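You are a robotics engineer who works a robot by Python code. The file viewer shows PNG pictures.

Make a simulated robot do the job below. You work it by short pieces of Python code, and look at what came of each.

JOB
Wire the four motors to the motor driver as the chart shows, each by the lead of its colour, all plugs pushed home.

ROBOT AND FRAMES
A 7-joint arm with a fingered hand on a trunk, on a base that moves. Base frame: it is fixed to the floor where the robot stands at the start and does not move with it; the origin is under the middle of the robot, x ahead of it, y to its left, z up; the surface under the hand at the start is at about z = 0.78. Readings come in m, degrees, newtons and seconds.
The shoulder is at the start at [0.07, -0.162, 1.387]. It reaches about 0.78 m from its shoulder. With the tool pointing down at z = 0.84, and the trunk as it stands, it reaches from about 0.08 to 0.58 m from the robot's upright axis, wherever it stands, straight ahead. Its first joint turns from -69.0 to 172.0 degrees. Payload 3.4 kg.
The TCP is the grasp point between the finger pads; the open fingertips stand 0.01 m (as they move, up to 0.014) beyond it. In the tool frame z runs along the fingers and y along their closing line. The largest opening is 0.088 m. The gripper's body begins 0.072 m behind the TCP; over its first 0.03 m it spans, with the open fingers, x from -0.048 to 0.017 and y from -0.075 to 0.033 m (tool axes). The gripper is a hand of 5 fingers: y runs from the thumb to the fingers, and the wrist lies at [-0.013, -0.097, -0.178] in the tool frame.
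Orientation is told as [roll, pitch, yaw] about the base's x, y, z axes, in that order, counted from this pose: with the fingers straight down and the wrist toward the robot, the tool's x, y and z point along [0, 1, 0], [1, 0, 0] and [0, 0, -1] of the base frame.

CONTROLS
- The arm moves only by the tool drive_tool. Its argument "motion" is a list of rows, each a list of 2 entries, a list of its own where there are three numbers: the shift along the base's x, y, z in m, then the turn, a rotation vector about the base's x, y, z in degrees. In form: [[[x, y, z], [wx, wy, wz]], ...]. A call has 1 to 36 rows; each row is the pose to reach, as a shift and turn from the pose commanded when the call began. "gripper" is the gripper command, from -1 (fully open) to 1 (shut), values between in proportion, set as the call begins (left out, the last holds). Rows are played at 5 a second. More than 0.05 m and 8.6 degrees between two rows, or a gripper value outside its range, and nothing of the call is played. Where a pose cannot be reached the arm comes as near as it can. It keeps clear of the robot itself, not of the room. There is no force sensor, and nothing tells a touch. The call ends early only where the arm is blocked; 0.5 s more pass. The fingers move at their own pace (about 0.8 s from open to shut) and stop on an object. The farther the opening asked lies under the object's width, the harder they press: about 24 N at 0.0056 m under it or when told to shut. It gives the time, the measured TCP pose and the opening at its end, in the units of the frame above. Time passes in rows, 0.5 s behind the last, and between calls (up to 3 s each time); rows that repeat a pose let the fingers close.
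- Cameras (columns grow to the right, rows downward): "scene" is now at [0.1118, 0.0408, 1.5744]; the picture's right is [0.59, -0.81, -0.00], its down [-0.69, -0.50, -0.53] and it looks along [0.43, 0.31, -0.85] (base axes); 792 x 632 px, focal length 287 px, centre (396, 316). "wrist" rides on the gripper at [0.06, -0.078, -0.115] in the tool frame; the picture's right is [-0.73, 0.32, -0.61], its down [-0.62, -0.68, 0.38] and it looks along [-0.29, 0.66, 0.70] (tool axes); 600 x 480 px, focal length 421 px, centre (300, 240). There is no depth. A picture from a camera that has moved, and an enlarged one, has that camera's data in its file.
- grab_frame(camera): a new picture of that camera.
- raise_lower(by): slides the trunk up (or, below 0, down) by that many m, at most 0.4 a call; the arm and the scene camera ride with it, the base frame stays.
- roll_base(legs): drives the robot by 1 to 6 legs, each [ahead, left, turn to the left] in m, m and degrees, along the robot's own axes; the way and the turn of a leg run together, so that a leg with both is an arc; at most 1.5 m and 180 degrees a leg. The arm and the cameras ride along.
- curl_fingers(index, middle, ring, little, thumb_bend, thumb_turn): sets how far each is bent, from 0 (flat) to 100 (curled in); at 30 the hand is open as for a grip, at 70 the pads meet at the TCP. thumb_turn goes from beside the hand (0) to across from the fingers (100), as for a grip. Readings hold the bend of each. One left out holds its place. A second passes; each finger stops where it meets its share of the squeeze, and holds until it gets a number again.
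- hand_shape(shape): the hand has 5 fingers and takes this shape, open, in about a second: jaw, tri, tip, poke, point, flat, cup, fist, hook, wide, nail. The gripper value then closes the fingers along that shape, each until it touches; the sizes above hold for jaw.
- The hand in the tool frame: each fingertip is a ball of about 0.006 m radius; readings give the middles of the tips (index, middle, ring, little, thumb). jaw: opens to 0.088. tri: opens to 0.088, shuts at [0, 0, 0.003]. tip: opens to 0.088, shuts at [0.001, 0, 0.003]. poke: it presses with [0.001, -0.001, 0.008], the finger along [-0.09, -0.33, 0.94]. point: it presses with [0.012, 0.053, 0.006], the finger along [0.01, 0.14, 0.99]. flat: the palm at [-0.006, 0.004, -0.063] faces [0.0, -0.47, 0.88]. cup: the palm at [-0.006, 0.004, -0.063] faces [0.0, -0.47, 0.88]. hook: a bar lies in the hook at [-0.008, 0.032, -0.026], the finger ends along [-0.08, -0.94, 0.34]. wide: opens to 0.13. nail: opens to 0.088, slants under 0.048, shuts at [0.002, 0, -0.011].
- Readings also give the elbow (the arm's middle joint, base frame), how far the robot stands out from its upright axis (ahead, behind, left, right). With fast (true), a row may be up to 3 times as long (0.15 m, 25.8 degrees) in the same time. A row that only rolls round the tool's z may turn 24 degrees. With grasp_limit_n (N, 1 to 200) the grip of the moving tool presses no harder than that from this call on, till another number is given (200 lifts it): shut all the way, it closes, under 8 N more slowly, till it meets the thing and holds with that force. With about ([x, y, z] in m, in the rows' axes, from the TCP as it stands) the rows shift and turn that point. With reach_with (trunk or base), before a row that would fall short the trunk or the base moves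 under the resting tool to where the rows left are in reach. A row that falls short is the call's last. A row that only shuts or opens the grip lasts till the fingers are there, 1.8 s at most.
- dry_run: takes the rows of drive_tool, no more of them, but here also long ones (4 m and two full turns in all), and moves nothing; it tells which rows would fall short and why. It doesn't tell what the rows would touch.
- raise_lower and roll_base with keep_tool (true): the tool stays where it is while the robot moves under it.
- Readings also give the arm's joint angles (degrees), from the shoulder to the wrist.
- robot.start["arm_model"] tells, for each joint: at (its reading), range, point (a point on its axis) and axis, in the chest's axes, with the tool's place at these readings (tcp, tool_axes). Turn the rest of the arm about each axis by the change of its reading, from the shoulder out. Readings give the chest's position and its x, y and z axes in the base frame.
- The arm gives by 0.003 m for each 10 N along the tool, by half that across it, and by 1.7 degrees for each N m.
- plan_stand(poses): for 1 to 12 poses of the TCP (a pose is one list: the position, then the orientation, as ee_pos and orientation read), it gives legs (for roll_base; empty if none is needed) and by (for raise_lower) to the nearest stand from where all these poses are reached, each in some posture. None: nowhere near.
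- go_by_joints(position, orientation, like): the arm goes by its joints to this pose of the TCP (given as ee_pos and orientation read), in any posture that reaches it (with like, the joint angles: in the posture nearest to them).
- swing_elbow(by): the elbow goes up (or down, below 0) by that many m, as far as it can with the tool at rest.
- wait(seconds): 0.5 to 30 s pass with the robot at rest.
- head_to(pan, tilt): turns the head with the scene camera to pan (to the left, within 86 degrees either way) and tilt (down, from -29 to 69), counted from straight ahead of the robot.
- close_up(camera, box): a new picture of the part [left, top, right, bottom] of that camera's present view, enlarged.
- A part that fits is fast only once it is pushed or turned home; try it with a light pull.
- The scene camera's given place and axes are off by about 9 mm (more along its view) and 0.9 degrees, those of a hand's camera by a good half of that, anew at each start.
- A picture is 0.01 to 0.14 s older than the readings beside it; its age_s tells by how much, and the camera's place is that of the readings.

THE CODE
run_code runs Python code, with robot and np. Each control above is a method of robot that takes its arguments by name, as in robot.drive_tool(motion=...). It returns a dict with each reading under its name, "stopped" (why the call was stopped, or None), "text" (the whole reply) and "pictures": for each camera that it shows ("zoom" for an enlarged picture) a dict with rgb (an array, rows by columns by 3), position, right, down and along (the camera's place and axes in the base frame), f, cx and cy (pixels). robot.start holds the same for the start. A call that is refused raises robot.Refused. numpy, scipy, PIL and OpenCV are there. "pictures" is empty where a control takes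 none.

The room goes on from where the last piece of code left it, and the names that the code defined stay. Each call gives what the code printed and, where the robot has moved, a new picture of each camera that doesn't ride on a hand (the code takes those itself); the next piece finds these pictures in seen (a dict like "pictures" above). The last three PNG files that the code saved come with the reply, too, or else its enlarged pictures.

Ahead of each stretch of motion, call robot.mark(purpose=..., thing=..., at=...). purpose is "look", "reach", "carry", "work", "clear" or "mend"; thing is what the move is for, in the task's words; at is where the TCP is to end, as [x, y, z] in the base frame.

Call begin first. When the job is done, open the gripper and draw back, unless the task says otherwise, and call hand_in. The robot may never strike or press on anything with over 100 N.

Request:
begin()

```text
The code runs in /workdir/runs/start0.
time_s: 0.0
ee_pos: [0.4598, -0.3712, 1.1461]
orientation: [0.1, 0.1, 0.0]
gripper_width: 0.0877
shape: jaw
bend: [30.0, 30.0, 30.0, 30.0, 30.0, 97.0]
fingertips: [[0.0048, 0.0492, 0.0027], [-0.0087, 0.0495, 0.0027], [-0.0232, 0.0501, -0.0001], [-0.0359, 0.0483, -0.0163], [-0.0008, -0.05, 0.0007]]
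joint angles: [-31.2, 112.2, 1.8, 111.5, 60.9, -25.2, 55.6]
elbow: [0.1554, -0.4446, 1.4703]
trunk travel left (down, up): [-0.873, 0.067]
robot x, y, heading: [0.0004, 0.0, -0.3]
stands out: [0.523, 0.261, 0.261, 0.522]
chest position: [-0.0006, -0.0023, 1.3875]
chest axes: [[1.0, 0.0, -0.0003], [0.0, 1.0, 0.0023], [0.0003, -0.0023, 1.0]]
head pan, tilt: [35.9, 58.0]
at 0 s; pictures: scene
```

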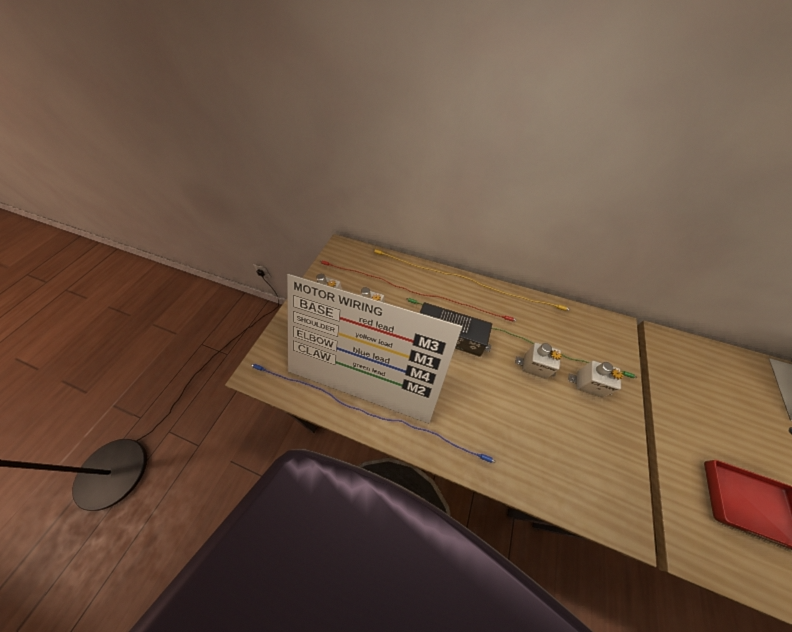

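```python
print(robot.start.keys())
print(robot.start['arm_model'])
p=robot.start['pictures']['scene']
print({k:v for k,v in p.items() if k!='rgb'})
from PIL import Image
def save(pic,name):
    Image.fromarray(pic['rgb']).save(name)
def cu(cam,box,name):
    r=robot.close_up(camera=cam,box=box)
    p=list(r['pictures'].values())[0]
    save(p,name); return p
a=cu('scene',[270,230,480,440],'a.png')
b=cu('scene',[470,280,660,420],'b.png')
c=cu('scene',[220,220,660,500],'c.png')
print({k:v for k,v in a.items() if k!='rgb'},a['rgb'].shape)
```

```text
dict_keys(['stopped', 'text', 'time_s', 'ee_pos', 'orientation', 'gripper_width', 'shape', 'bend', 'fingertips', 'joint angles', 'elbow', 'trunk travel left (down, up)', 'robot x, y, heading', 'stands out', 'chest position', 'chest axes', 'head pan, tilt', 'pictures', 'arm_model'])
{'at': [-31.23, 112.24, 1.76, 111.53, 60.89, -25.2, 55.59], 'range': [[-66.0, 170.0], [-23.0, 147.0], [-147.0, 147.0], [2.0, 144.0], [-164.0, 164.0], [-81.0, 81.0], [-172.0, 172.0]], 'point': [[0.0696, -0.0919, 0.0002], [0.0696, -0.1585, 0.0004], [0.0878, -0.2442, 0.0306], [0.155, -0.4439, 0.087], [0.2308, -0.4391, 0.0421], [0.3617, -0.3771, -0.0606], [0.3948, -0.3773, -0.1045]], 'axis': [[0.0, -1.0, 0.0023], [-0.8553, 0.0012, 0.5182], [0.1962, -0.9248, 0.3259], [0.4531, 0.3802, 0.8063], [0.7369, 0.3492, -0.5788], [0.6587, -0.5633, 0.4988], [0.6021, -0.0029, -0.7984]], 'slides': [False, False, False, False, False, False, False], 'tcp': [0.4586, -0.3652, -0.2385], 'tool_axes': [[0.0, 1.0, -0.0036], [1.0, 0.0, 0.0004], [0.0004, -0.0036, -1.0]]}
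{'position': array([0.1118, 0.0408, 1.5744]), 'right': array([ 0.5868, -0.8097, -0.0021]), 'down': array([-0.687 , -0.4965, -0.5306]), 'along': array([ 0.4286,  0.3128, -0.8476]), 'f': 287.1, 'cx': 396.0, 'cy': 316.0, 'age_s': 0.035}
{'position': array([0.1118, 0.0408, 1.5744]), 'right': array([ 0.5868, -0.8097, -0.0021]), 'down': array([-0.687 , -0.4965, -0.5306]), 'along': array([ 0.4286,  0.3128, -0.8476]), 'f': 864.0, 'cx': 459.2, 'cy': 258.8, 'age_s': 0.035} (632, 792, 3)
at 0 s; pictures: a.png, b.png, c.png
```

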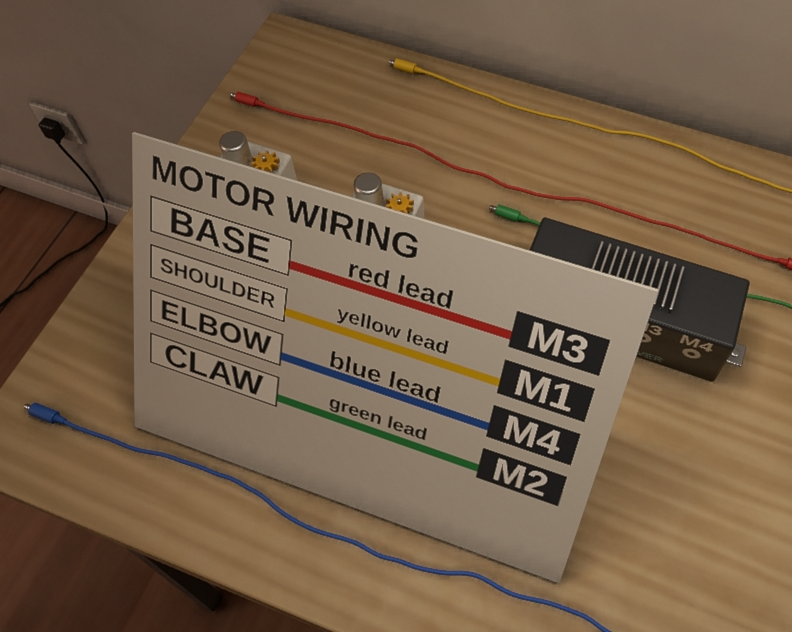

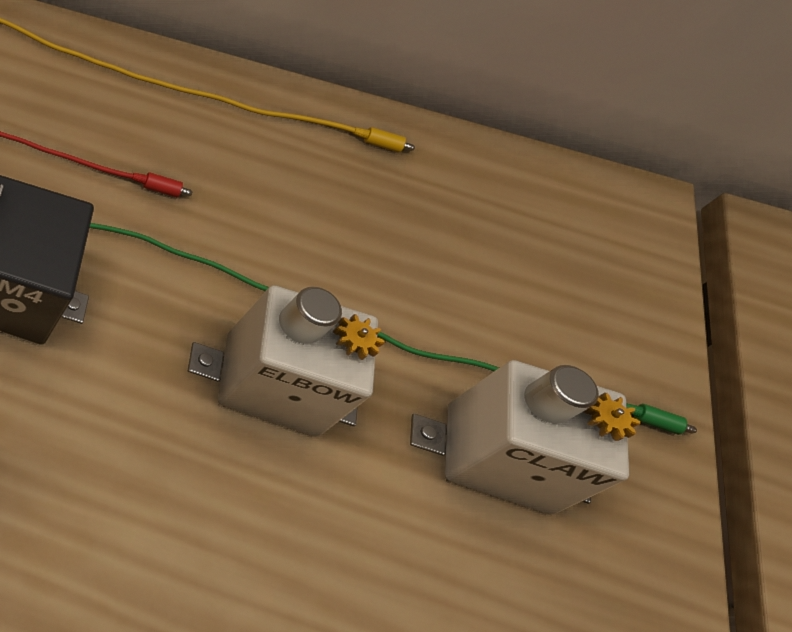

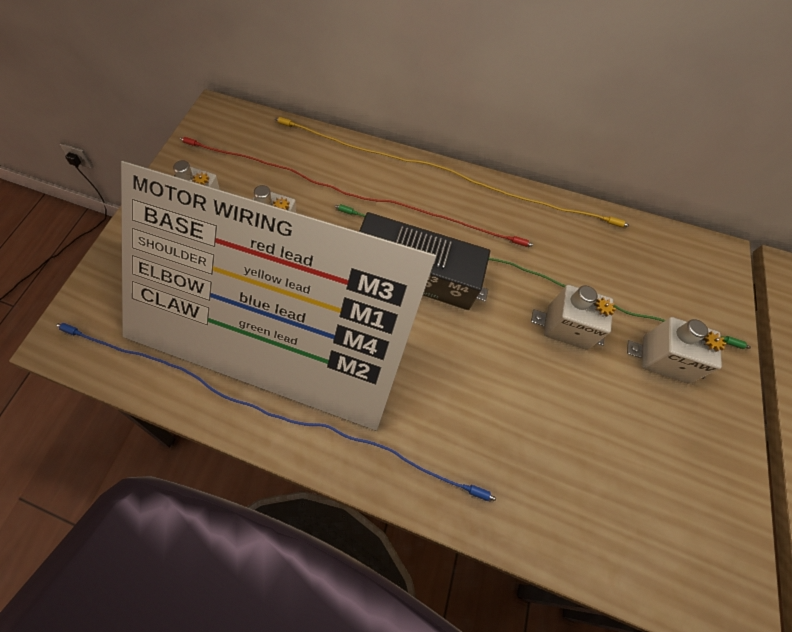

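```python
np.set_printoptions(precision=4,suppress=True,linewidth=150)
def ray(p,u,v):
    d=np.array(p['along'])+np.array(p['right'])*(u-p['cx'])/p['f']+np.array(p['down'])*(v-p['cy'])/p['f']
    return np.array(p['position']),d/np.linalg.norm(d)
def bp(p,u,v,z=0.78):
    o,d=ray(p,u,v); return o+d*(z-o[2])/d[2]
def proj(p,X):
    X=np.array(X)-np.array(p['position'])
    z=X@np.array(p['along'])
    return np.array([p['cx']+p['f']*(X@np.array(p['right']))/z,p['cy']+p['f']*(X@np.array(p['down']))/z])
for n,(u,v) in dict(tFL=(10,362),tBL=(207,90),tBR=(750,240),chartL=(124,338),chartR=(378,429),blueL=(67,329),blueR=(481,493),redL=(189,141),redR=(521,241),yelL=(285,121),yelR=(616,222),grL=(345,209),grR=(735,343),drvFR=(472,308),elbFL=(546,337),elbFR=(588,349),clawFL=(641,369),clawFR=(686,383)).items():
    print(n,bp(c,u,v))
r=robot.grab_frame(camera='wrist'); w=r['pictures']['wrist']; save(w,'w.png')
print({k:v for k,v in w.items() if k!='rgb'})
d=cu('scene',[420,290,510,370],'d.png')
e=cu('scene',[290,240,400,320],'e.png')
```

```text
tFL [0.0415 0.5894 0.78  ]
tBL [0.6811 0.7548 0.78  ]
tBR [ 0.9655 -0.3031  0.78  ]
chartL [0.1745 0.4734 0.78  ]
chartR [0.2961 0.0653 0.78  ]
blueL [0.1306 0.5604 0.78  ]
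blueR [ 0.308  -0.0955  0.78  ]
redL [0.5477 0.6829 0.78  ]
redR [0.7219 0.0303 0.78  ]
yelL [0.7076 0.5575 0.78  ]
yelR [ 0.8628 -0.0944  0.78  ]
grL [0.5943 0.3272 0.78  ]
grR [ 0.7437 -0.3277  0.78  ]
drvFR [0.5517 0.0418 0.78  ]
elbFL [ 0.5758 -0.0783  0.78  ]
elbFR [ 0.5959 -0.1405  0.78  ]
clawFL [ 0.6128 -0.2192  0.78  ]
clawFR [ 0.6313 -0.2822  0.78  ]
{'position': array([ 0.3811, -0.31  ,  1.2613]), 'right': array([ 0.323 , -0.7256,  0.6076]), 'down': array([-0.6814, -0.6238, -0.3828]), 'along': array([ 0.6568, -0.2903, -0.6959]), 'f': 420.8, 'cx': 300.0, 'cy': 240.0, 'age_s': 0.044}
at 0 s; pictures: w.png, d.png, e.png
```

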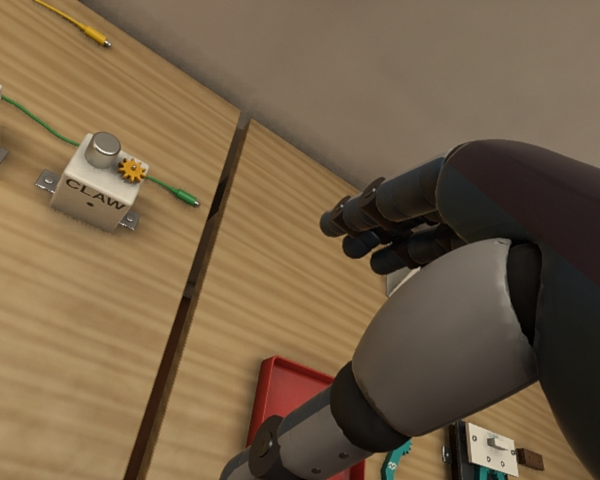

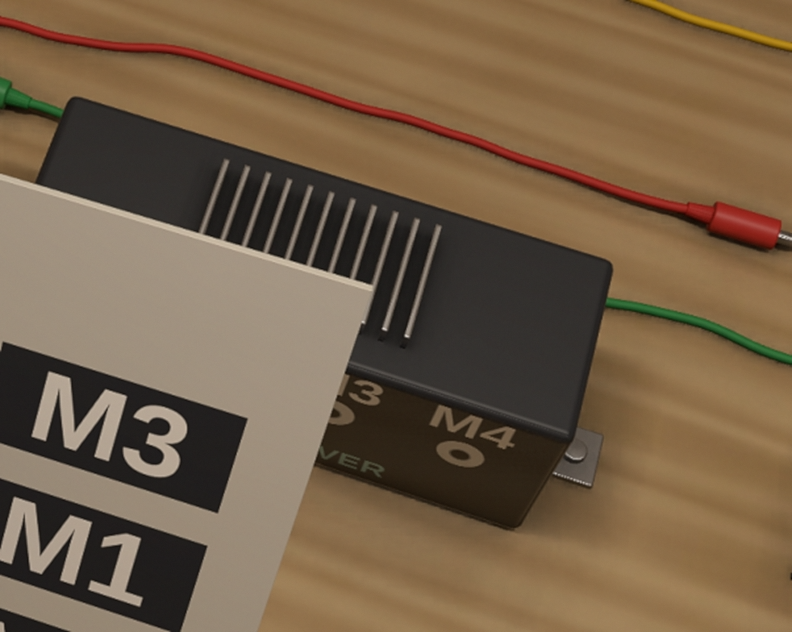

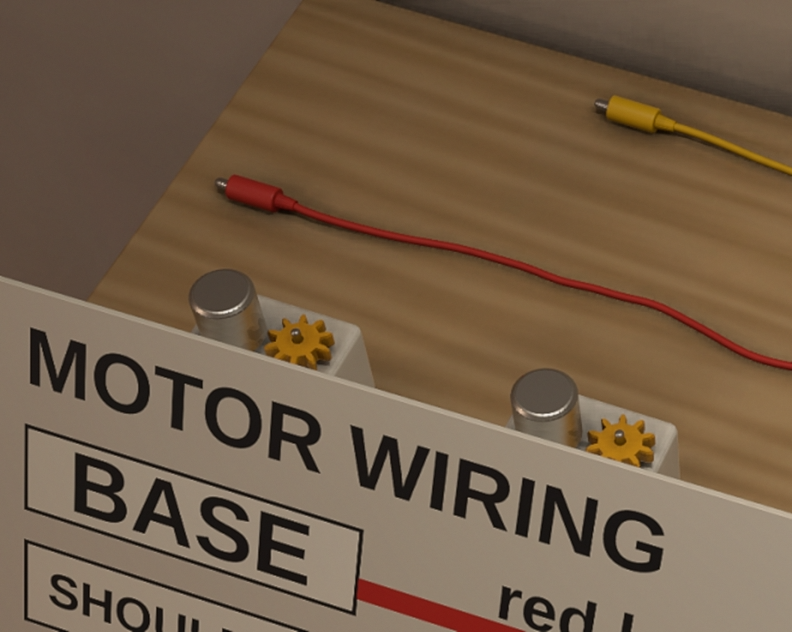

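```python
def T(X,ang=np.radians(15)):
    X=np.array(X); U=np.array([np.cos(ang),np.sin(ang),0]); V=np.array([-np.sin(ang),np.cos(ang),0])
    return np.array([X@U,X@V,X[2]])
def hitplane(p,u,v,n,X0):
    o,d=ray(p,u,v); n=np.array(n); return o+d*((np.array(X0)-o)@n)/(d@n)
BL=bp(a,135,428); BR=bp(a,559,582); e_=(BR-BL)/np.linalg.norm(BR-BL)
print(T(BL),T(BR),np.linalg.norm(BR-BL))
TL=hitplane(a,132,132,e_,BL); TR=hitplane(a,660,287,e_,BR)
print(T(TL),T(TR))
U=np.array([np.cos(np.radians(15)),np.sin(np.radians(15)),0])
F=bp(d,515,528); print('drv FR bottom',T(F))
for n,(u,v) in dict(top=(572,438),M4=(459,454),M3=(334,412)).items(): print(n,T(hitplane(d,u,v,U,F)))
zt=hitplane(d,572,438,U,F)[2]
print(T(bp(d,613,263,zt)),T(bp(d,73,97,zt)))
F=bp(b,317,435); print('elb',T(F),T(bp(b,220,402)))
for n,(u,v) in dict(topR=(373,395),topL=(260,360),sock=(294,398)).items(): print(n,T(hitplane(b,u,v,U,F)))
F=bp(b,553,515); print('claw',T(F),T(bp(b,446,479)))
for n,(u,v) in dict(topR=(628,478),topL=(507,440),sock=(538,478)).items(): print(n,T(hitplane(b,u,v,U,F)))
for n,(u,v) in dict(tip=(792,240),bodyF=(779,235),bodyR=(712,217),boot=(686,209),top=(745,208),bot=(741,243)).items(): print(n,T(bp(d,u,v,0.787)))
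f1=cu('scene',[465,440,510,476],'a.png')
f2=cu('wrist',[20,110,220,270],'b.png')
f3=cu('scene',[0,0,792,632],'c.png')
```

```text
[0.2905 0.4137 0.78  ] [ 0.3007 -0.012   0.78  ] 0.4257915547837128
[0.4473 0.4175 1.0433] [ 0.421  -0.0091  1.1003]
drv FR bottom [ 0.5373 -0.0972  0.78  ]
top [ 0.5373 -0.0981  0.8576]
M4 [ 0.5373 -0.0662  0.8213]
M3 [ 0.5373 -0.0191  0.822 ]
[ 0.6134 -0.0979  0.8576] [0.6134 0.11   0.8576]
elb [ 0.538  -0.2883  0.78  ] [ 0.5386 -0.2227  0.78  ]
topR [ 0.538  -0.2905  0.8555]
topL [ 0.538  -0.2213  0.8537]
sock [ 0.538  -0.2566  0.8197]
claw [ 0.5368 -0.4399  0.78  ] [ 0.5371 -0.3726  0.78  ]
topR [ 0.5368 -0.439   0.8568]
topL [ 0.5368 -0.3704  0.8555]
sock [ 0.5368 -0.4073  0.8217]
tip [ 0.6987 -0.1743  0.787 ]
bodyF [ 0.6992 -0.169   0.787 ]
bodyR [ 0.6982 -0.1421  0.787 ]
boot [ 0.6983 -0.1316  0.787 ]
top [ 0.7073 -0.154   0.787 ]
bot [ 0.6899 -0.1552  0.787 ]
at 0 s; pictures: a.png, b.png, c.png
```

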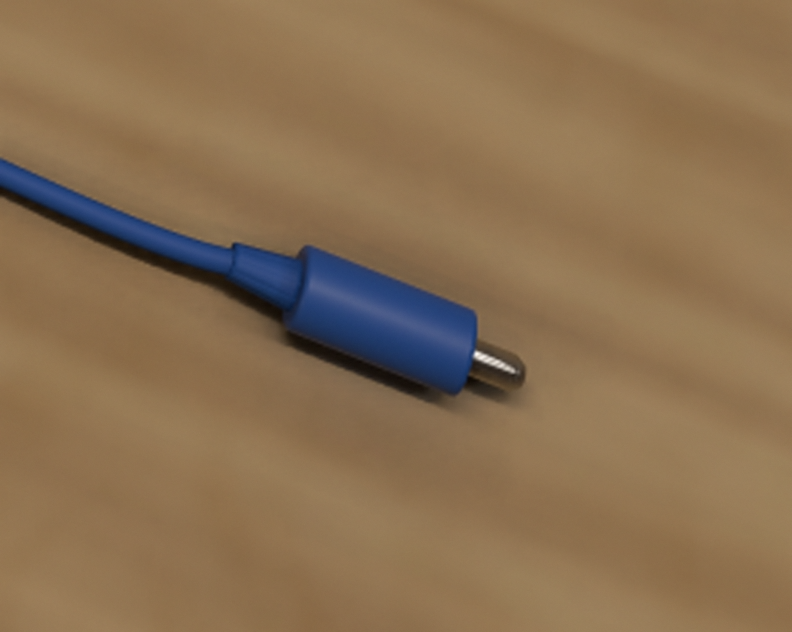

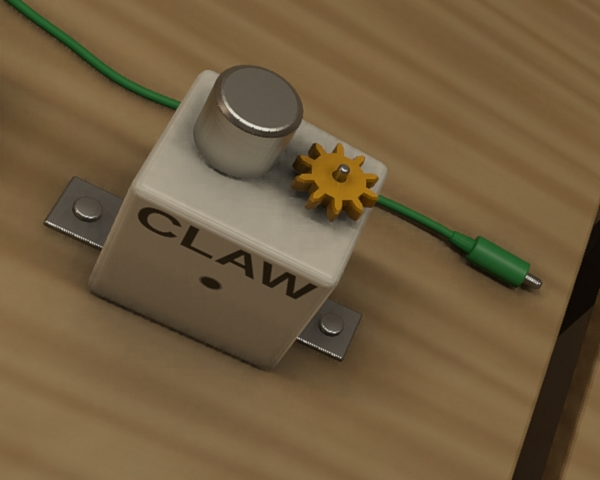

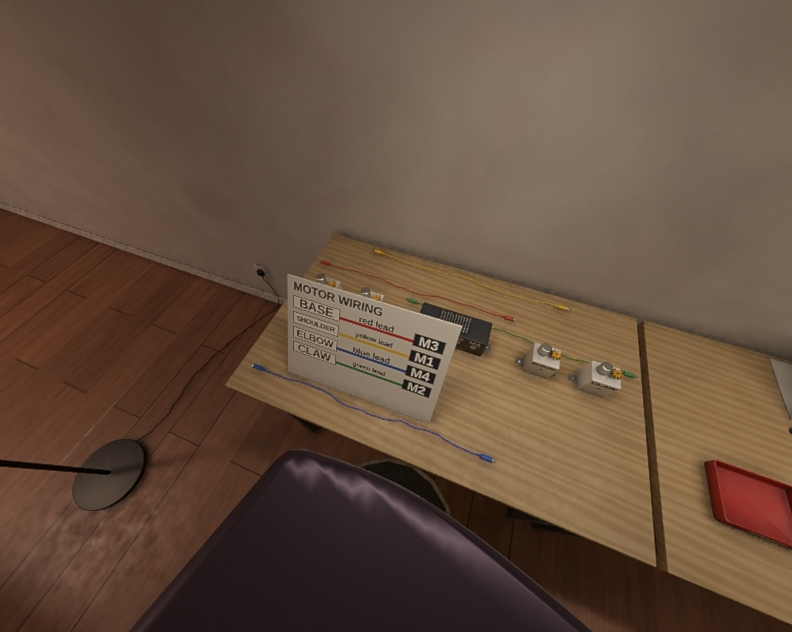

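```python
S0=robot.start['pictures']['scene']; pa,pb,pc,pd,pe,pw0=a,b,c,d,e,w; pblue0=f1; pclaw0=f2
robot.mark(purpose='look',thing='green lead and CLAW motor',at=[0.46,-0.371,1.146])
r=robot.hand_shape(shape='tri'); print(r['text'])
r=robot.head_to(pan=-25,tilt=52); print(r['text'])
S1=r['pictures']['scene']
w=robot.grab_frame(camera='wrist')['pictures']['wrist']; save(w,'w.png')
uv=proj(S1,r['ee_pos']); print(uv)
h=cu('scene',[int(uv[0]-100),int(uv[1]-60),int(uv[0]+150),int(uv[1]+140)],'a.png')
```

```text
time_s: 0.9
ee_pos: [0.4596, -0.3709, 1.1463]
orientation: [0.1, 0.1, 0.0]
gripper_width: 0.0864
shape: tri
bend: [31.0, 30.0, 93.0, 92.0, 30.0, 97.0]
fingertips: [[0.0072, 0.0489, 0.0009], [-0.0067, 0.05, 0.0026], [-0.0208, -0.0068, -0.0426], [-0.031, -0.0077, -0.0471], [-0.0008, -0.05, 0.0007]]
joint angles: [-31.1, 112.2, 1.7, 111.6, 61.0, -25.2, 55.6]
elbow: [0.1554, -0.4446, 1.4703]
trunk travel left (down, up): [-0.873, 0.067]
robot x, y, heading: [0.0004, 0.0, -0.3]
stands out: [0.523, 0.261, 0.261, 0.522]
chest position: [-0.0006, -0.0023, 1.3875]
chest axes: [[1.0, 0.0, -0.0003], [0.0, 1.0, 0.0023], [0.0003, -0.0023, 1.0]]
head pan, tilt: [35.9, 58.0]
time_s: 2.6
ee_pos: [0.4596, -0.3708, 1.1462]
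orientation: [0.1, 0.1, 0.0]
gripper_width: 0.0864
shape: tri
bend: [31.0, 30.0, 95.0, 96.0, 30.0, 97.0]
fingertips: [[0.0072, 0.0489, 0.0009], [-0.0067, 0.05, 0.0026], [-0.0212, -0.0058, -0.0463], [-0.0302, -0.0077, -0.0528], [-0.0008, -0.05, 0.0007]]
joint angles: [-31.1, 112.2, 1.7, 111.6, 61.0, -25.2, 55.6]
elbow: [0.1554, -0.4446, 1.4703]
trunk travel left (down, up): [-0.873, 0.067]
robot x, y, heading: [0.0004, 0.0, -0.3]
stands out: [0.523, 0.261, 0.261, 0.522]
chest position: [-0.0006, -0.0024, 1.3875]
chest axes: [[1.0, 0.0, -0.0003], [0.0, 1.0, 0.0024], [0.0003, -0.0024, 1.0]]
head pan, tilt: [-25.0, 52.0]
Traceback (most recent call last):
  File "code4", line 6, in <module>
    S1=r['pictures']['scene']
       ~~~~~~~~~~~~~^^^^^^^^^
KeyError: 'scene'
at 3 s; pictures: scene
```

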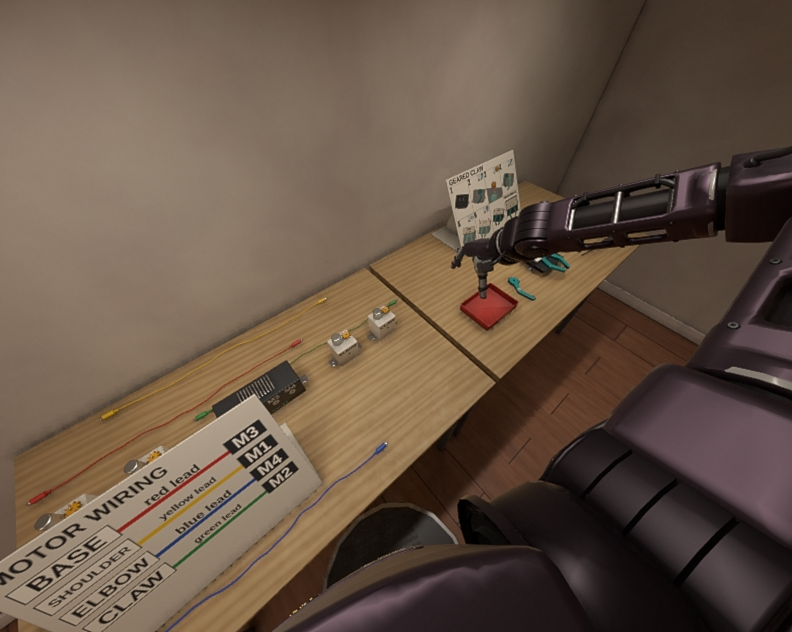

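```python
def gf(cam,name=None):
    p=robot.grab_frame(camera=cam)['pictures'][cam]
    if name: save(p,name)
    return p
S1=gf('scene'); print({k:v for k,v in S1.items() if k!='rgb'})
w=gf('wrist','w.png')
h=cu('scene',[430,190,570,310],'a.png')
g=cu('scene',[200,350,360,500],'b.png')
```

```text
{'position': array([ 0.1257, -0.0388,  1.5825]), 'right': array([-0.4231, -0.9061, -0.002 ]), 'down': array([-0.7141,  0.3348, -0.6148]), 'along': array([ 0.5577, -0.2587, -0.7887]), 'f': 287.1, 'cx': 396.0, 'cy': 316.0, 'age_s': 0.035}
at 3 s; pictures: w.png, a.png, b.png
```

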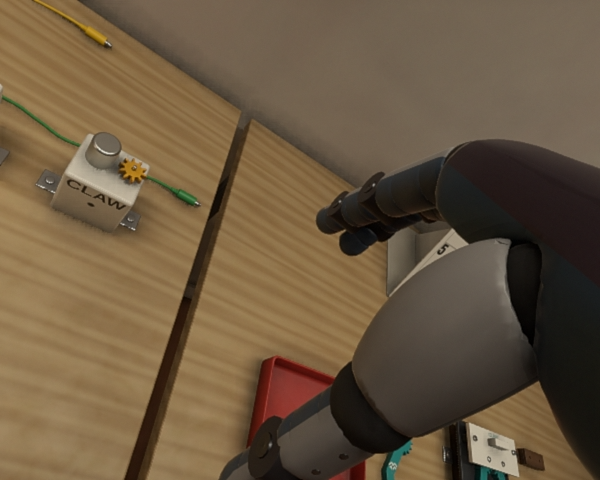

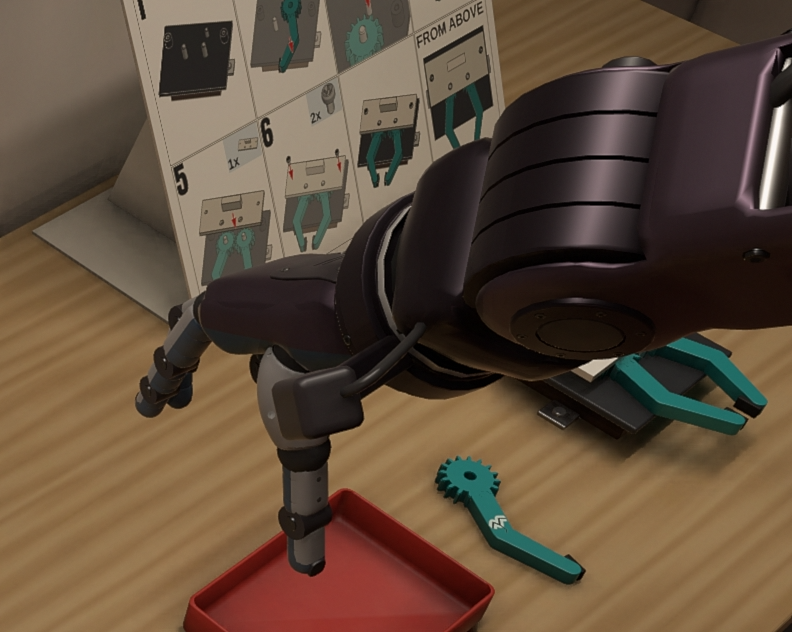

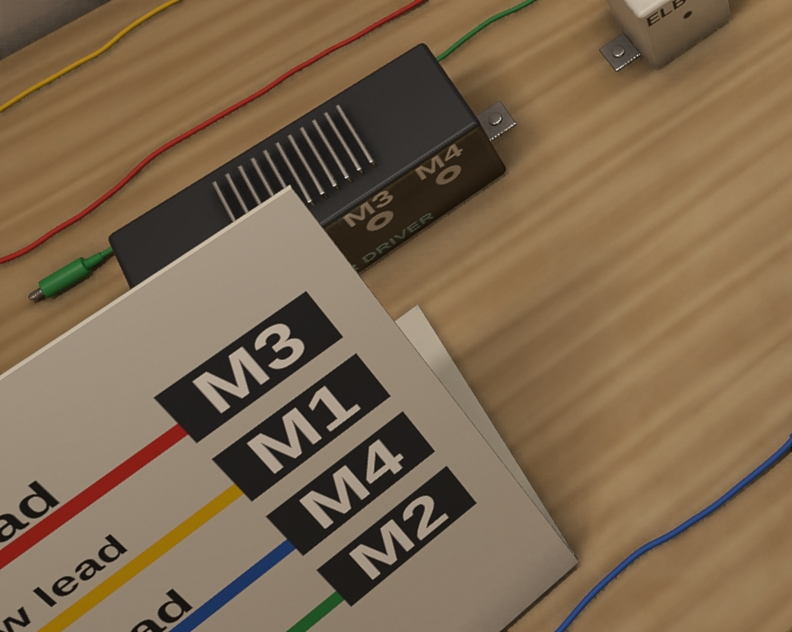

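```python
def tri(obs):
    A=np.zeros((3,3)); B=np.zeros(3); rs=[]
    for p,u,v in obs:
        o,d=ray(p,u,v); M=np.eye(3)-np.outer(d,d); A+=M; B+=M@o; rs.append((o,M))
    X=np.linalg.solve(A,B); return X,[float(np.linalg.norm(M@(X-o))) for o,M in rs]
for n,obs in dict(TR=[(pa,660,287),(g,291,185)],BR=[(pa,559,582),(g,578,565)],M4=[(pd,459,454),(g,449,175)],claw=[(pb,538,478),(pclaw0,211,283)],grtip=[(pb,696,429),(pclaw0,540,285)],clawFR=[(pb,553,515),(pclaw0,271,370)]).items():
    X,res=tri(obs); print(n,T(X),res)
print('foot',T(bp(g,418,305,0.783)),T(bp(g,578,565)))
print('lamp',T(bp(S0,110,475,0.02)),'cord',T(bp(S0,150,432,0)),T(bp(S0,230,340,0)),T(bp(S0,275,305,0)))
g2=cu('scene',[420,140,540,260],'b.png')
g3=cu('scene',[300,470,520,632],'c.png')
g4=cu('scene',[0,380,240,572],'a.png')
```

```text
TR [ 0.4248 -0.0094  1.0987] [0.002298973627766423, 0.002298973627766403]
BR [ 0.2816 -0.0097  0.8763] [0.0029351962803473314, 0.002935196280347407]
M4 [ 0.4961 -0.0586  0.9037] [0.004050357972622648, 0.004050357972622517]
claw [ 0.5411 -0.4085  0.8219] [0.003910430420810135, 0.003910430420810195]
grtip [ 0.638  -0.5323  0.7823] [0.00339463056522655, 0.0033946305652265136]
clawFR [ 0.5433 -0.4432  0.7763] [0.003952158122684121, 0.0039521581226842255]
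foot [0.5021 0.0005 0.783 ] [ 0.3082 -0.0018  0.78  ]
lamp [-0.2902  1.3127  0.02  ] cord [-0.0763  1.3018  0.    ] [ 0.5113  1.2584 -0.    ] [0.8325 1.1467 0.    ]
at 3 s; pictures: b.png, c.png, a.png
```

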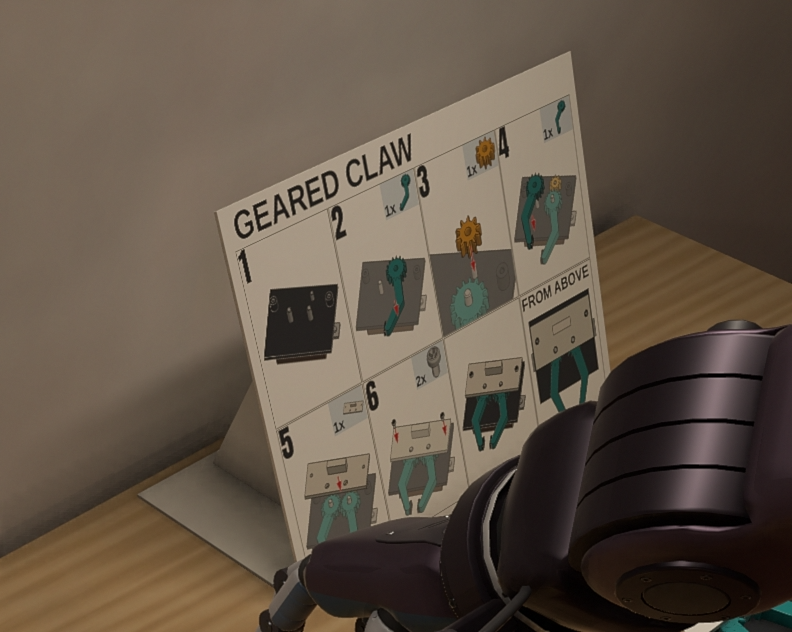

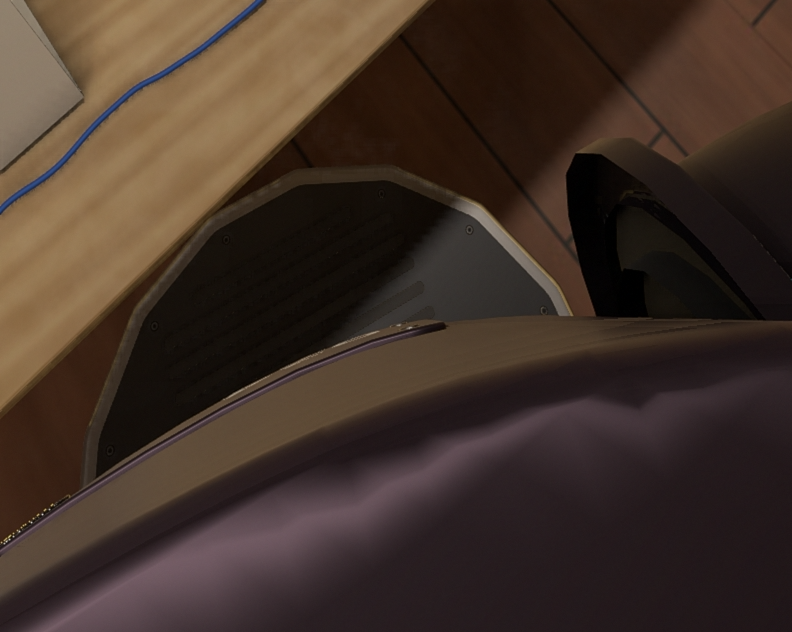

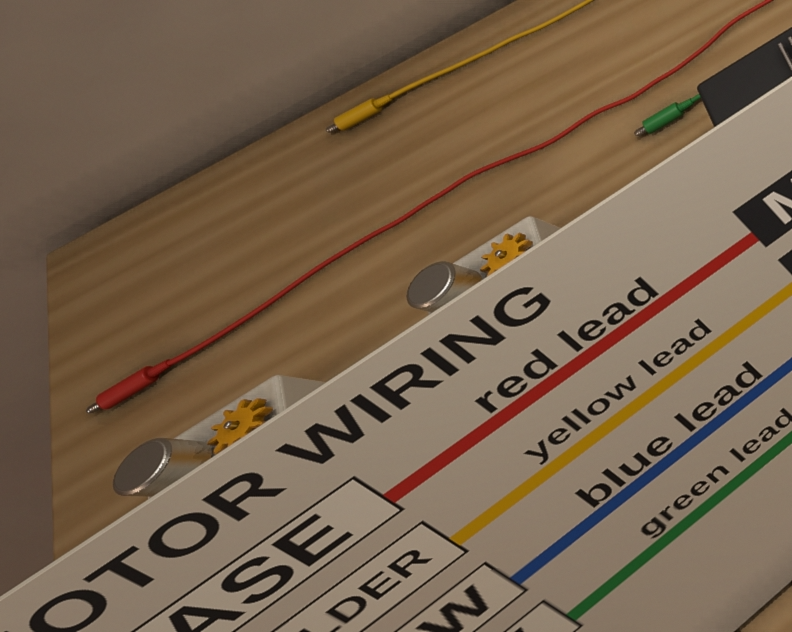

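```python
from scipy.spatial.transform import Rotation as Ro
from scipy.optimize import least_squares
AM=robot.start['arm_model']
Q0=np.array(AM['at']); PT=np.array(AM['point']); AX=np.array(AM['axis']); AX=AX/np.linalg.norm(AX,axis=1)[:,None]
RNG=np.array(AM['range']); TCP0=np.array(AM['tcp']); 
RT0=Ro.from_matrix(np.array(AM['tool_axes']).T).as_matrix()
def rot(ax,deg):
    ax=np.array(ax,float); ax=ax/np.linalg.norm(ax); t=np.radians(deg)
    K=np.array([[0,-ax[2],ax[1]],[ax[2],0,-ax[0]],[-ax[1],ax[0],0]])
    return np.eye(3)+np.sin(t)*K+(1-np.cos(t))*K@K
def fk(q):
    R=np.eye(3); t=np.zeros(3); pts=[]; axs=[]
    for i in range(7):
        pts.append(R@PT[i]+t); axs.append(R@AX[i])
        Ri=rot(AX[i],q[i]-Q0[i]); t=t+R@(PT[i]-Ri@PT[i]); R=R@Ri
    return R@TCP0+t,R@RT0,np.array(pts),np.array(axs)
RB=np.array([[0,1,0],[1,0,0],[0,0,-1.]]).T
def o2R(o): return Ro.from_euler('xyz',o,degrees=True).as_matrix()@RB
def R2o(R): return Ro.from_matrix(R@RB.T).as_euler('xyz',degrees=True)
print(np.linalg.norm(PT[3]-PT[1]),np.linalg.norm(PT[5]-PT[3]))
r=robot.dry_run(motion=[[[0.1,0.3,-0.1],[0,0,15]],[[0.13,0.68,-0.15],[0,0,15]]]); print(r['text']); print(r.keys())
print(robot.plan_stand(poses=[[0.594,0.327,0.79,0,0,15]])['text'])
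m1=cu('scene',[310,290,420,378],'a.png')
```

```text
0.31023520109748987 0.2626269026585053
would fall short: row 1, 2 (row 1: joint 1, 2 at its end (1 is at the shoulder); short by 0.118 m and 5.0 degrees; no clear posture reaches the last pose from here; it does with the base 0.071 m ahead and 0.071 to the left and the trunk moved by -0.15; with reach_with the robot looks for a place from which the rows are in reach)
fingertips at the last pose, as now bent (base frame): [[0.634, 0.33, 0.995], [0.639, 0.317, 0.994], [0.589, 0.289, 1.044], [0.59, 0.28, 1.049], [0.541, 0.298, 0.996]]
dict_keys(['stopped', 'text', 'would fall short', 'fingertips at the last pose, as now bent (base frame)', 'pictures'])
legs: [[0.15, 0.15, 0.0]]
by: -0.3
at 3 s; pictures: scene, a.png
```

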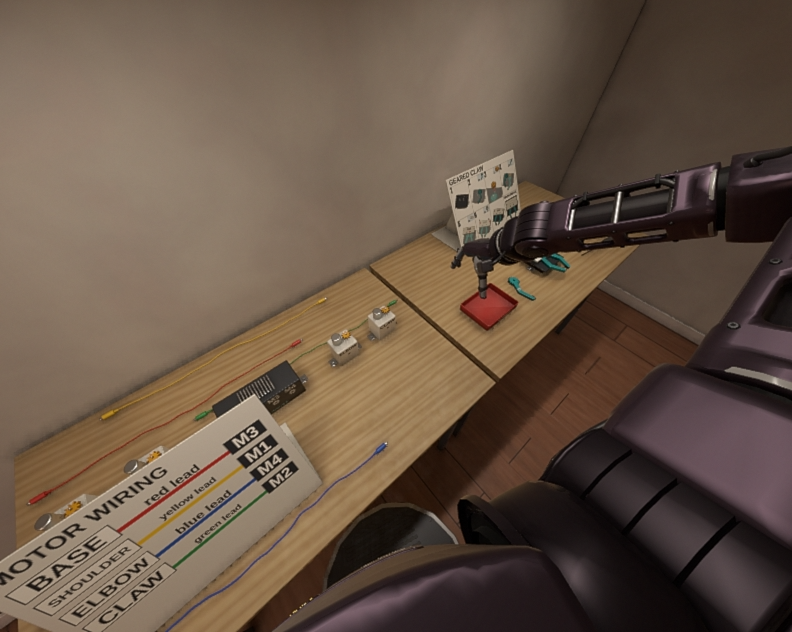

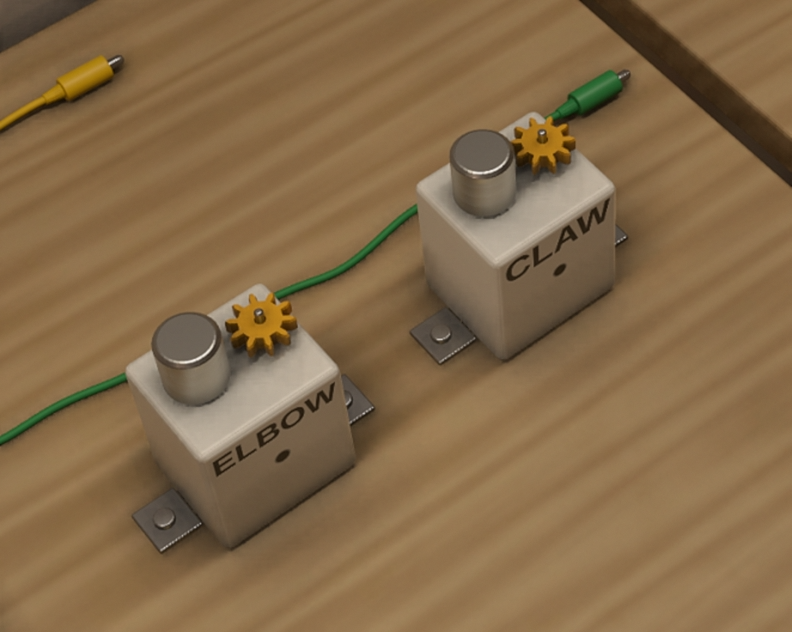

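```python
ANG=15.0
RW=rot([0,0,1],ANG)   # table axes -> base frame
def B(X): return RW@np.array(X,float)
KS=[np.array([[0,-a_[2],a_[1]],[a_[2],0,-a_[0]],[-a_[1],a_[0],0]]) for a_ in AX]
def fkb(Q):
    N=len(Q); R=np.tile(np.eye(3),(N,1,1)); t=np.zeros((N,3)); P=np.zeros((N,7,3)); A=np.zeros((N,7,3))
    for i in range(7):
        P[:,i]=R@PT[i]+t; A[:,i]=R@AX[i]
        th=np.radians(Q[:,i]-Q0[i])[:,None,None]
        Ri=np.eye(3)+np.sin(th)*KS[i]+(1-np.cos(th))*(KS[i]@KS[i])
        t=t+np.einsum('nij,nj->ni',R,PT[i]-Ri@PT[i]); R=R@Ri
    return R@TCP0+t,R@RT0,P,A
def ikb(Pd,Rd,Q,it=40,mar=0):
    Q=Q.copy()
    for k in range(it):
        p,R,P,A=fkb(Q)
        ep=Pd-p; er=Ro.from_matrix(Rd@R.transpose(0,2,1)).as_rotvec()*0.2
        e=np.concatenate([ep,er],1); n=np.linalg.norm(e,axis=1,keepdims=True); e=e*np.minimum(1,0.12/np.maximum(n,1e-9))
        J=np.concatenate([np.cross(A,p[:,None]-P),0.2*A],2).transpose(0,2,1)
        dq=np.einsum('nji,nj->ni',J,np.linalg.solve(J@J.transpose(0,2,1)+1e-4*np.eye(6),e[...,None])[...,0])
        Q=np.clip(Q+np.degrees(dq),RNG[:,0]+mar,RNG[:,1]-mar)
    p,R,P,A=fkb(Q)
    err=np.linalg.norm(Pd-p,axis=1)+0.2*np.linalg.norm(Ro.from_matrix(Rd@R.transpose(0,2,1)).as_rotvec(),axis=1)
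    return Q,err,P
# tool rotation in table axes: plug tip direction yaw psi (0=+u), side s (+1 tip to tool +x, -1 tip to tool -x), tilt th, roll rho (wrist lowered sideways)
def Rtool(psi,s,th=0,rho=0):
    R=rot([0,0,1],psi-90*s)@RB
    return R@rot([1,0,0],-rho)@rot([0,1,0],-s*th) if False else R@rot([1,0,0],RS*rho)@rot([0,1,0],s*th)
RS=1
t_=Rtool(0,-1,0,30)@np.array([-0.013,-0.097,-0.178])
if t_[2]>0.178: RS=-1
print(RS,Rtool(0,-1,0,30)@np.array([-0.013,-0.097,-0.178]),Rtool(0,-1,20,0)@np.array([0,0,1]),Rtool(0,1,20,0)@np.array([0,0,1]))
def dbox(X,lo,hi):
    d=np.maximum(np.maximum(np.array(lo)-X,X-np.array(hi)),0); return np.linalg.norm(d,axis=-1)
CH0=np.array([0.296,0,0.78]); CH1=np.array([0.425,0,1.10]); 
def dchart(X):
    e1=(CH1-CH0); L=np.linalg.norm(e1); e1=e1/L; n=np.array([e1[2],0,-e1[0]])
    Y=np.stack([(X-CH0)@e1,X[...,1],(X-CH0)@n],-1)
    return dbox(Y,[0,-0.012,0],[L,0.416,0.004])
MOT=dict(CLAW=-0.407,ELBOW=-0.257,SHOULDER=0.27,BASE=0.42)
def dboxes(X):
    d=dbox(X,[0.537,-0.098,0.78],[0.613,0.11,0.866])
    for v in MOT.values():
        d=np.minimum(d,dbox(X,[0.537,v-0.035,0.78],[0.597,v+0.035,0.858])); d=np.minimum(d,dbox(X,[0.553,v-0.033,0.78],[0.583,v+0.03,0.888]))
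    return d
def denv(X): return np.minimum(np.minimum(dchart(X),dboxes(X)),np.minimum(0.865-X[...,0],np.where((X[...,0]>0.19)&(X[...,1]<0.56),X[...,2]-0.78,1)))
rng=np.random.default_rng(0)
SEEDS=np.column_stack([rng.uniform(RNG[i,0],RNG[i,1],120) for i in range(7)]); SEEDS[:,2]=rng.uniform(-70,70,120); SEEDS[:,3]=rng.uniform(30,120,120)
def armclear(P,st):
    Rz=rot([0,0,1],st[2]); W=P@Rz.T+np.array([st[0],st[1],st[3]])
    s=np.linspace(0,1,8)[None,:,None]
    up=W[:,1,None]*(1-s)+W[:,3,None]*s; fo=W[:,3,None]*(1-s)+W[:,5,None]*s; ha=W[:,5,None]*(1-s)+W[:,6,None]*s
    return np.minimum(np.minimum(denv(up).min(1)-0.055,denv(fo).min(1)-0.048),denv(ha).min(1)-0.045),W
def sols(st,X,R,seeds=SEEDS):
    Rz=rot([0,0,1],st[2]); Pd=Rz.T@(np.array(X)-np.array([st[0],st[1],st[3]])); Rd=Rz.T@R
    Q,err,P=ikb(Pd,Rd,seeds); ok=err<1e-3
    Q=Q[ok]; P=P[ok]
    if not len(Q): return Q,None,None,None
    mar=np.minimum(Q-RNG[:,0],RNG[:,1]-Q).min(1); cl,W=armclear(P,st)
    return Q,mar,cl,W
import time; t0=time.time()
for st in [(0.02,-0.15,0,1.25),(0.02,-0.15,30,1.25),(0.02,-0.25,45,1.2)]:
  for n,X,R in [('M1',[0.519,0.075,0.821],Rtool(0,-1,5,25)),('yelR',[0.81,-0.315,0.789],Rtool(-90,-1)),('redR',[0.70,-0.155,0.789],Rtool(-90,-1)),('grR',[0.633,-0.495,0.789],Rtool(-90,-1)),('elb+',[0.519,-0.257,0.821],Rtool(0,1))]:
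    Q,mar,cl,W=sols(st,X,R)
    if len(Q): i=np.argmax(np.minimum(mar,cl*500)); print(st,n,len(Q),Q[i].round(),mar[i].round(),cl[i].round(3),W[i,3])
    else: print(st,n,'none')
print(time.time()-t0)
for pp,uv in [(S0,(318,432)),(S0,(510,515)),(S0,(570,530)),(S1,(440,448))]: print(T(bp(pp,*uv,0)))
```

```text
-1 [ 0.013  -0.173   0.1057] [ 0.342  -0.     -0.9397] [ 0.342   0.     -0.9397]
(0.02, -0.15, 0, 1.25) M1 51 [  49.  -14.  -63.   21.  116.  -44. -102.] 9.0 0.008 [ 0.3206 -0.209   1.0688]
(0.02, -0.15, 0, 1.25) yelR none
(0.02, -0.15, 0, 1.25) redR none
(0.02, -0.15, 0, 1.25) grR 61 [ 43.  21.   3.  30.  31. -42. -29.] 28.0 0.031 [ 0.3065 -0.4185  1.0577]
(0.02, -0.15, 0, 1.25) elb+ 11 [  83.    2. -141.   66.   89.  -75.  160.] 6.0 0.043 [ 0.3939 -0.2999  1.1906]
(0.02, -0.15, 30, 1.25) M1 66 [  63.   34. -112.   70. -137.  -16. -156.] 16.0 0.008 [ 0.4404 -0.2661  1.1193]
(0.02, -0.15, 30, 1.25) yelR none
(0.02, -0.15, 30, 1.25) redR 67 [ 32.  10.  17.  54.  -9. -51.  14.] 30.0 0.042 [ 0.3481 -0.2153  1.0068]
(0.02, -0.15, 30, 1.25) grR 71 [  54.   72. -121.   53.   61.    6.   65.] 26.0 0.031 [ 0.3773 -0.4583  1.1701]
(0.02, -0.15, 30, 1.25) elb+ 32 [ 83. -18. 136.  92.  40.  25. -88.] 5.0 0.026 [ 0.3786 -0.0401  1.1944]
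(0.02, -0.25, 45, 1.2) M1 75 [ 51.  44. -80.  78. -77.   6. 137.] 35.0 0.008 [ 0.4546 -0.3176  1.0537]
(0.02, -0.25, 45, 1.2) yelR none
(0.02, -0.25, 45, 1.2) redR 67 [ 37.   1.  47.  69. -27. -59.   2.] 22.0 0.042 [ 0.3413 -0.1873  0.9662]
(0.02, -0.25, 45, 1.2) grR 80 [-13.  30.  55.  82.  32. -63.  -7.] 18.0 0.031 [ 0.2774 -0.467   0.9489]
(0.02, -0.25, 45, 1.2) elb+ 15 [ 92. -14. 137. 100.  39.  31. -84.] 9.0 0.038 [ 0.3571 -0.0575  1.189 ]
1.3062875270843506
[0.234  0.4896 0.    ]
[ 0.2322 -0.4929  0.    ]
[ 0.2717 -0.7484  0.    ]
[ 0.2529 -0.4804  0.    ]
at 3 s; pictures: none, as the robot has not moved
```

```python
SEEDS=SEEDS[:60]
def best(st,X,R):
    Q,mar,cl,W=sols(st,X,R)
    if not len(Q): return -1,None
    sc=np.minimum(mar/500,cl); i=np.argmax(sc); return sc[i],(Q[i].round(),round(mar[i]),round(cl[i],3),W[i,3].round(2))
def search(poses,us,vs,hs,zs,top=6):
    out=[]
    for u in us:
     for v in vs:
      for h in hs:
       for z in zs:
        st=(u,v,h,z); sh=np.array([u,v,z])+rot([0,0,1],h)@PT[1]
        if any(np.linalg.norm(np.array(X)+R@np.array([-0.013,-0.097,-0.178])-sh)>0.56 for X,R in poses): continue
        rs=[best(st,X,R) for X,R in poses]; out.append((min(r[0] for r in rs),st,rs))
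    out.sort(key=lambda x:-x[0])
    for o in out[:top]:
        print(round(o[0],3),o[1]); 
        for r in o[2]: print('     ',r[1])
t0=time.time()
print('green left')
search([([0.66,0.16,0.789],Rtool(90,1))],[0.03],[-0.25,-0.15,-0.05,0.05,0.15,0.25],[30,50,70],[1.15,1.22,1.28,1.34])
print('ELBOW, CLAW')
search([([0.519,-0.257,0.821],Rtool(0,1)),([0.519,-0.407,0.821],Rtool(0,1))],[0.03],[-0.15,-0.05,0.05,0.15],[-15,0,15,30,50],[1.22,1.28,1.34])
print(time.time()-t0)
```

```text
green left
0.023 (0.03, 0.05, 70, 1.22)
      (array([  60.,   83., -114.,   89., -152.,   44.,  -56.]), 12, np.float64(0.023), array([0.5 , 0.  , 1.18]))
0.023 (0.03, -0.15, 50, 1.15)
      (array([ 70.,  30., -91.,  53.,  43., -65.,  89.]), 16, np.float64(0.023), array([ 0.47, -0.08,  1.05]))
0.023 (0.03, -0.15, 70, 1.15)
      (array([ 70.,  62., -99.,  72.,  47., -63., 101.]), 18, np.float64(0.023), array([ 0.5 , -0.08,  1.09]))
0.023 (0.03, -0.05, 50, 1.15)
      (array([  65.,   50.,  -88.,   78., -142.,   68.,  -86.]), 13, np.float64(0.023), array([ 0.49, -0.09,  1.06]))
0.023 (0.03, 0.15, 50, 1.28)
      (array([  66.,   61., -131.,   76.,   20.,  -35.,  132.]), 16, np.float64(0.023), array([0.49, 0.04, 1.2 ]))
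0.023 (0.03, 0.15, 70, 1.28)
      (array([-24.,  77., -35.,  79.,  13., -34., 127.]), 42, np.float64(0.023), array([0.48, 0.05, 1.19]))
ELBOW, CLAW
0.043 (0.03, 0.05, 50, 1.22)
      (array([  18.,  100.,  -89.,   99., -118.,   52.,  -16.]), 29, np.float64(0.043), array([ 0.43, -0.2 ,  1.25]))
      (array([ -4.,  96., -95.,  73.,  86., -19., 142.]), 30, np.float64(0.043), array([ 0.43, -0.2 ,  1.23]))
0.043 (0.03, -0.05, 50, 1.34)
      (array([  44.,   73., -117.,   83., -117.,   56.,   -5.]), 25, np.float64(0.043), array([ 0.46, -0.23,  1.25]))
      (array([ -20.,   76.,  -53.,   67., -120.,   43.,  -26.]), 38, np.float64(0.043), array([ 0.41, -0.3 ,  1.24]))
0.043 (0.03, 0.05, 50, 1.28)
      (array([ -29.,   89.,  -45.,   89., -120.,   49.,  -14.]), 32, np.float64(0.043), array([ 0.44, -0.19,  1.25]))
      (array([  13.,   84., -115.,   60.,   94.,  -18.,  137.]), 32, np.float64(0.043), array([ 0.43, -0.19,  1.22]))
0.043 (0.03, 0.05, 50, 1.34)
      (array([ -16.,   76.,  -52.,   75., -124.,   52.,  -21.]), 29, np.float64(0.043), array([ 0.41, -0.2 ,  1.24]))
      (array([   8.,   68., -121.,   39.,  -49.,   17.,  -69.]), 26, np.float64(0.043), array([ 0.41, -0.17,  1.2 ]))
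0.043 (0.03, 0.05, 30, 1.34)
      (array([  55.,   63., -123.,   73., -120.,   57.,  -20.]), 24, np.float64(0.043), array([ 0.41, -0.22,  1.24]))
      (array([   2.,   63.,  -43.,   48., -134.,   53.,  -60.]), 28, np.float64(0.043), array([ 0.33, -0.27,  1.19]))
0.036 (0.03, -0.05, 50, 1.28)
      (array([  62.,   83., -128.,   97., -119.,   63.,   -6.]), 18, np.float64(0.043), array([ 0.46, -0.26,  1.24]))
      (array([  11.,   90.,  -93.,   82., -116.,   39.,  -18.]), 42, np.float64(0.043), array([ 0.44, -0.29,  1.25]))
9.607876062393188
at 3 s; pictures: none, as the robot has not moved
```

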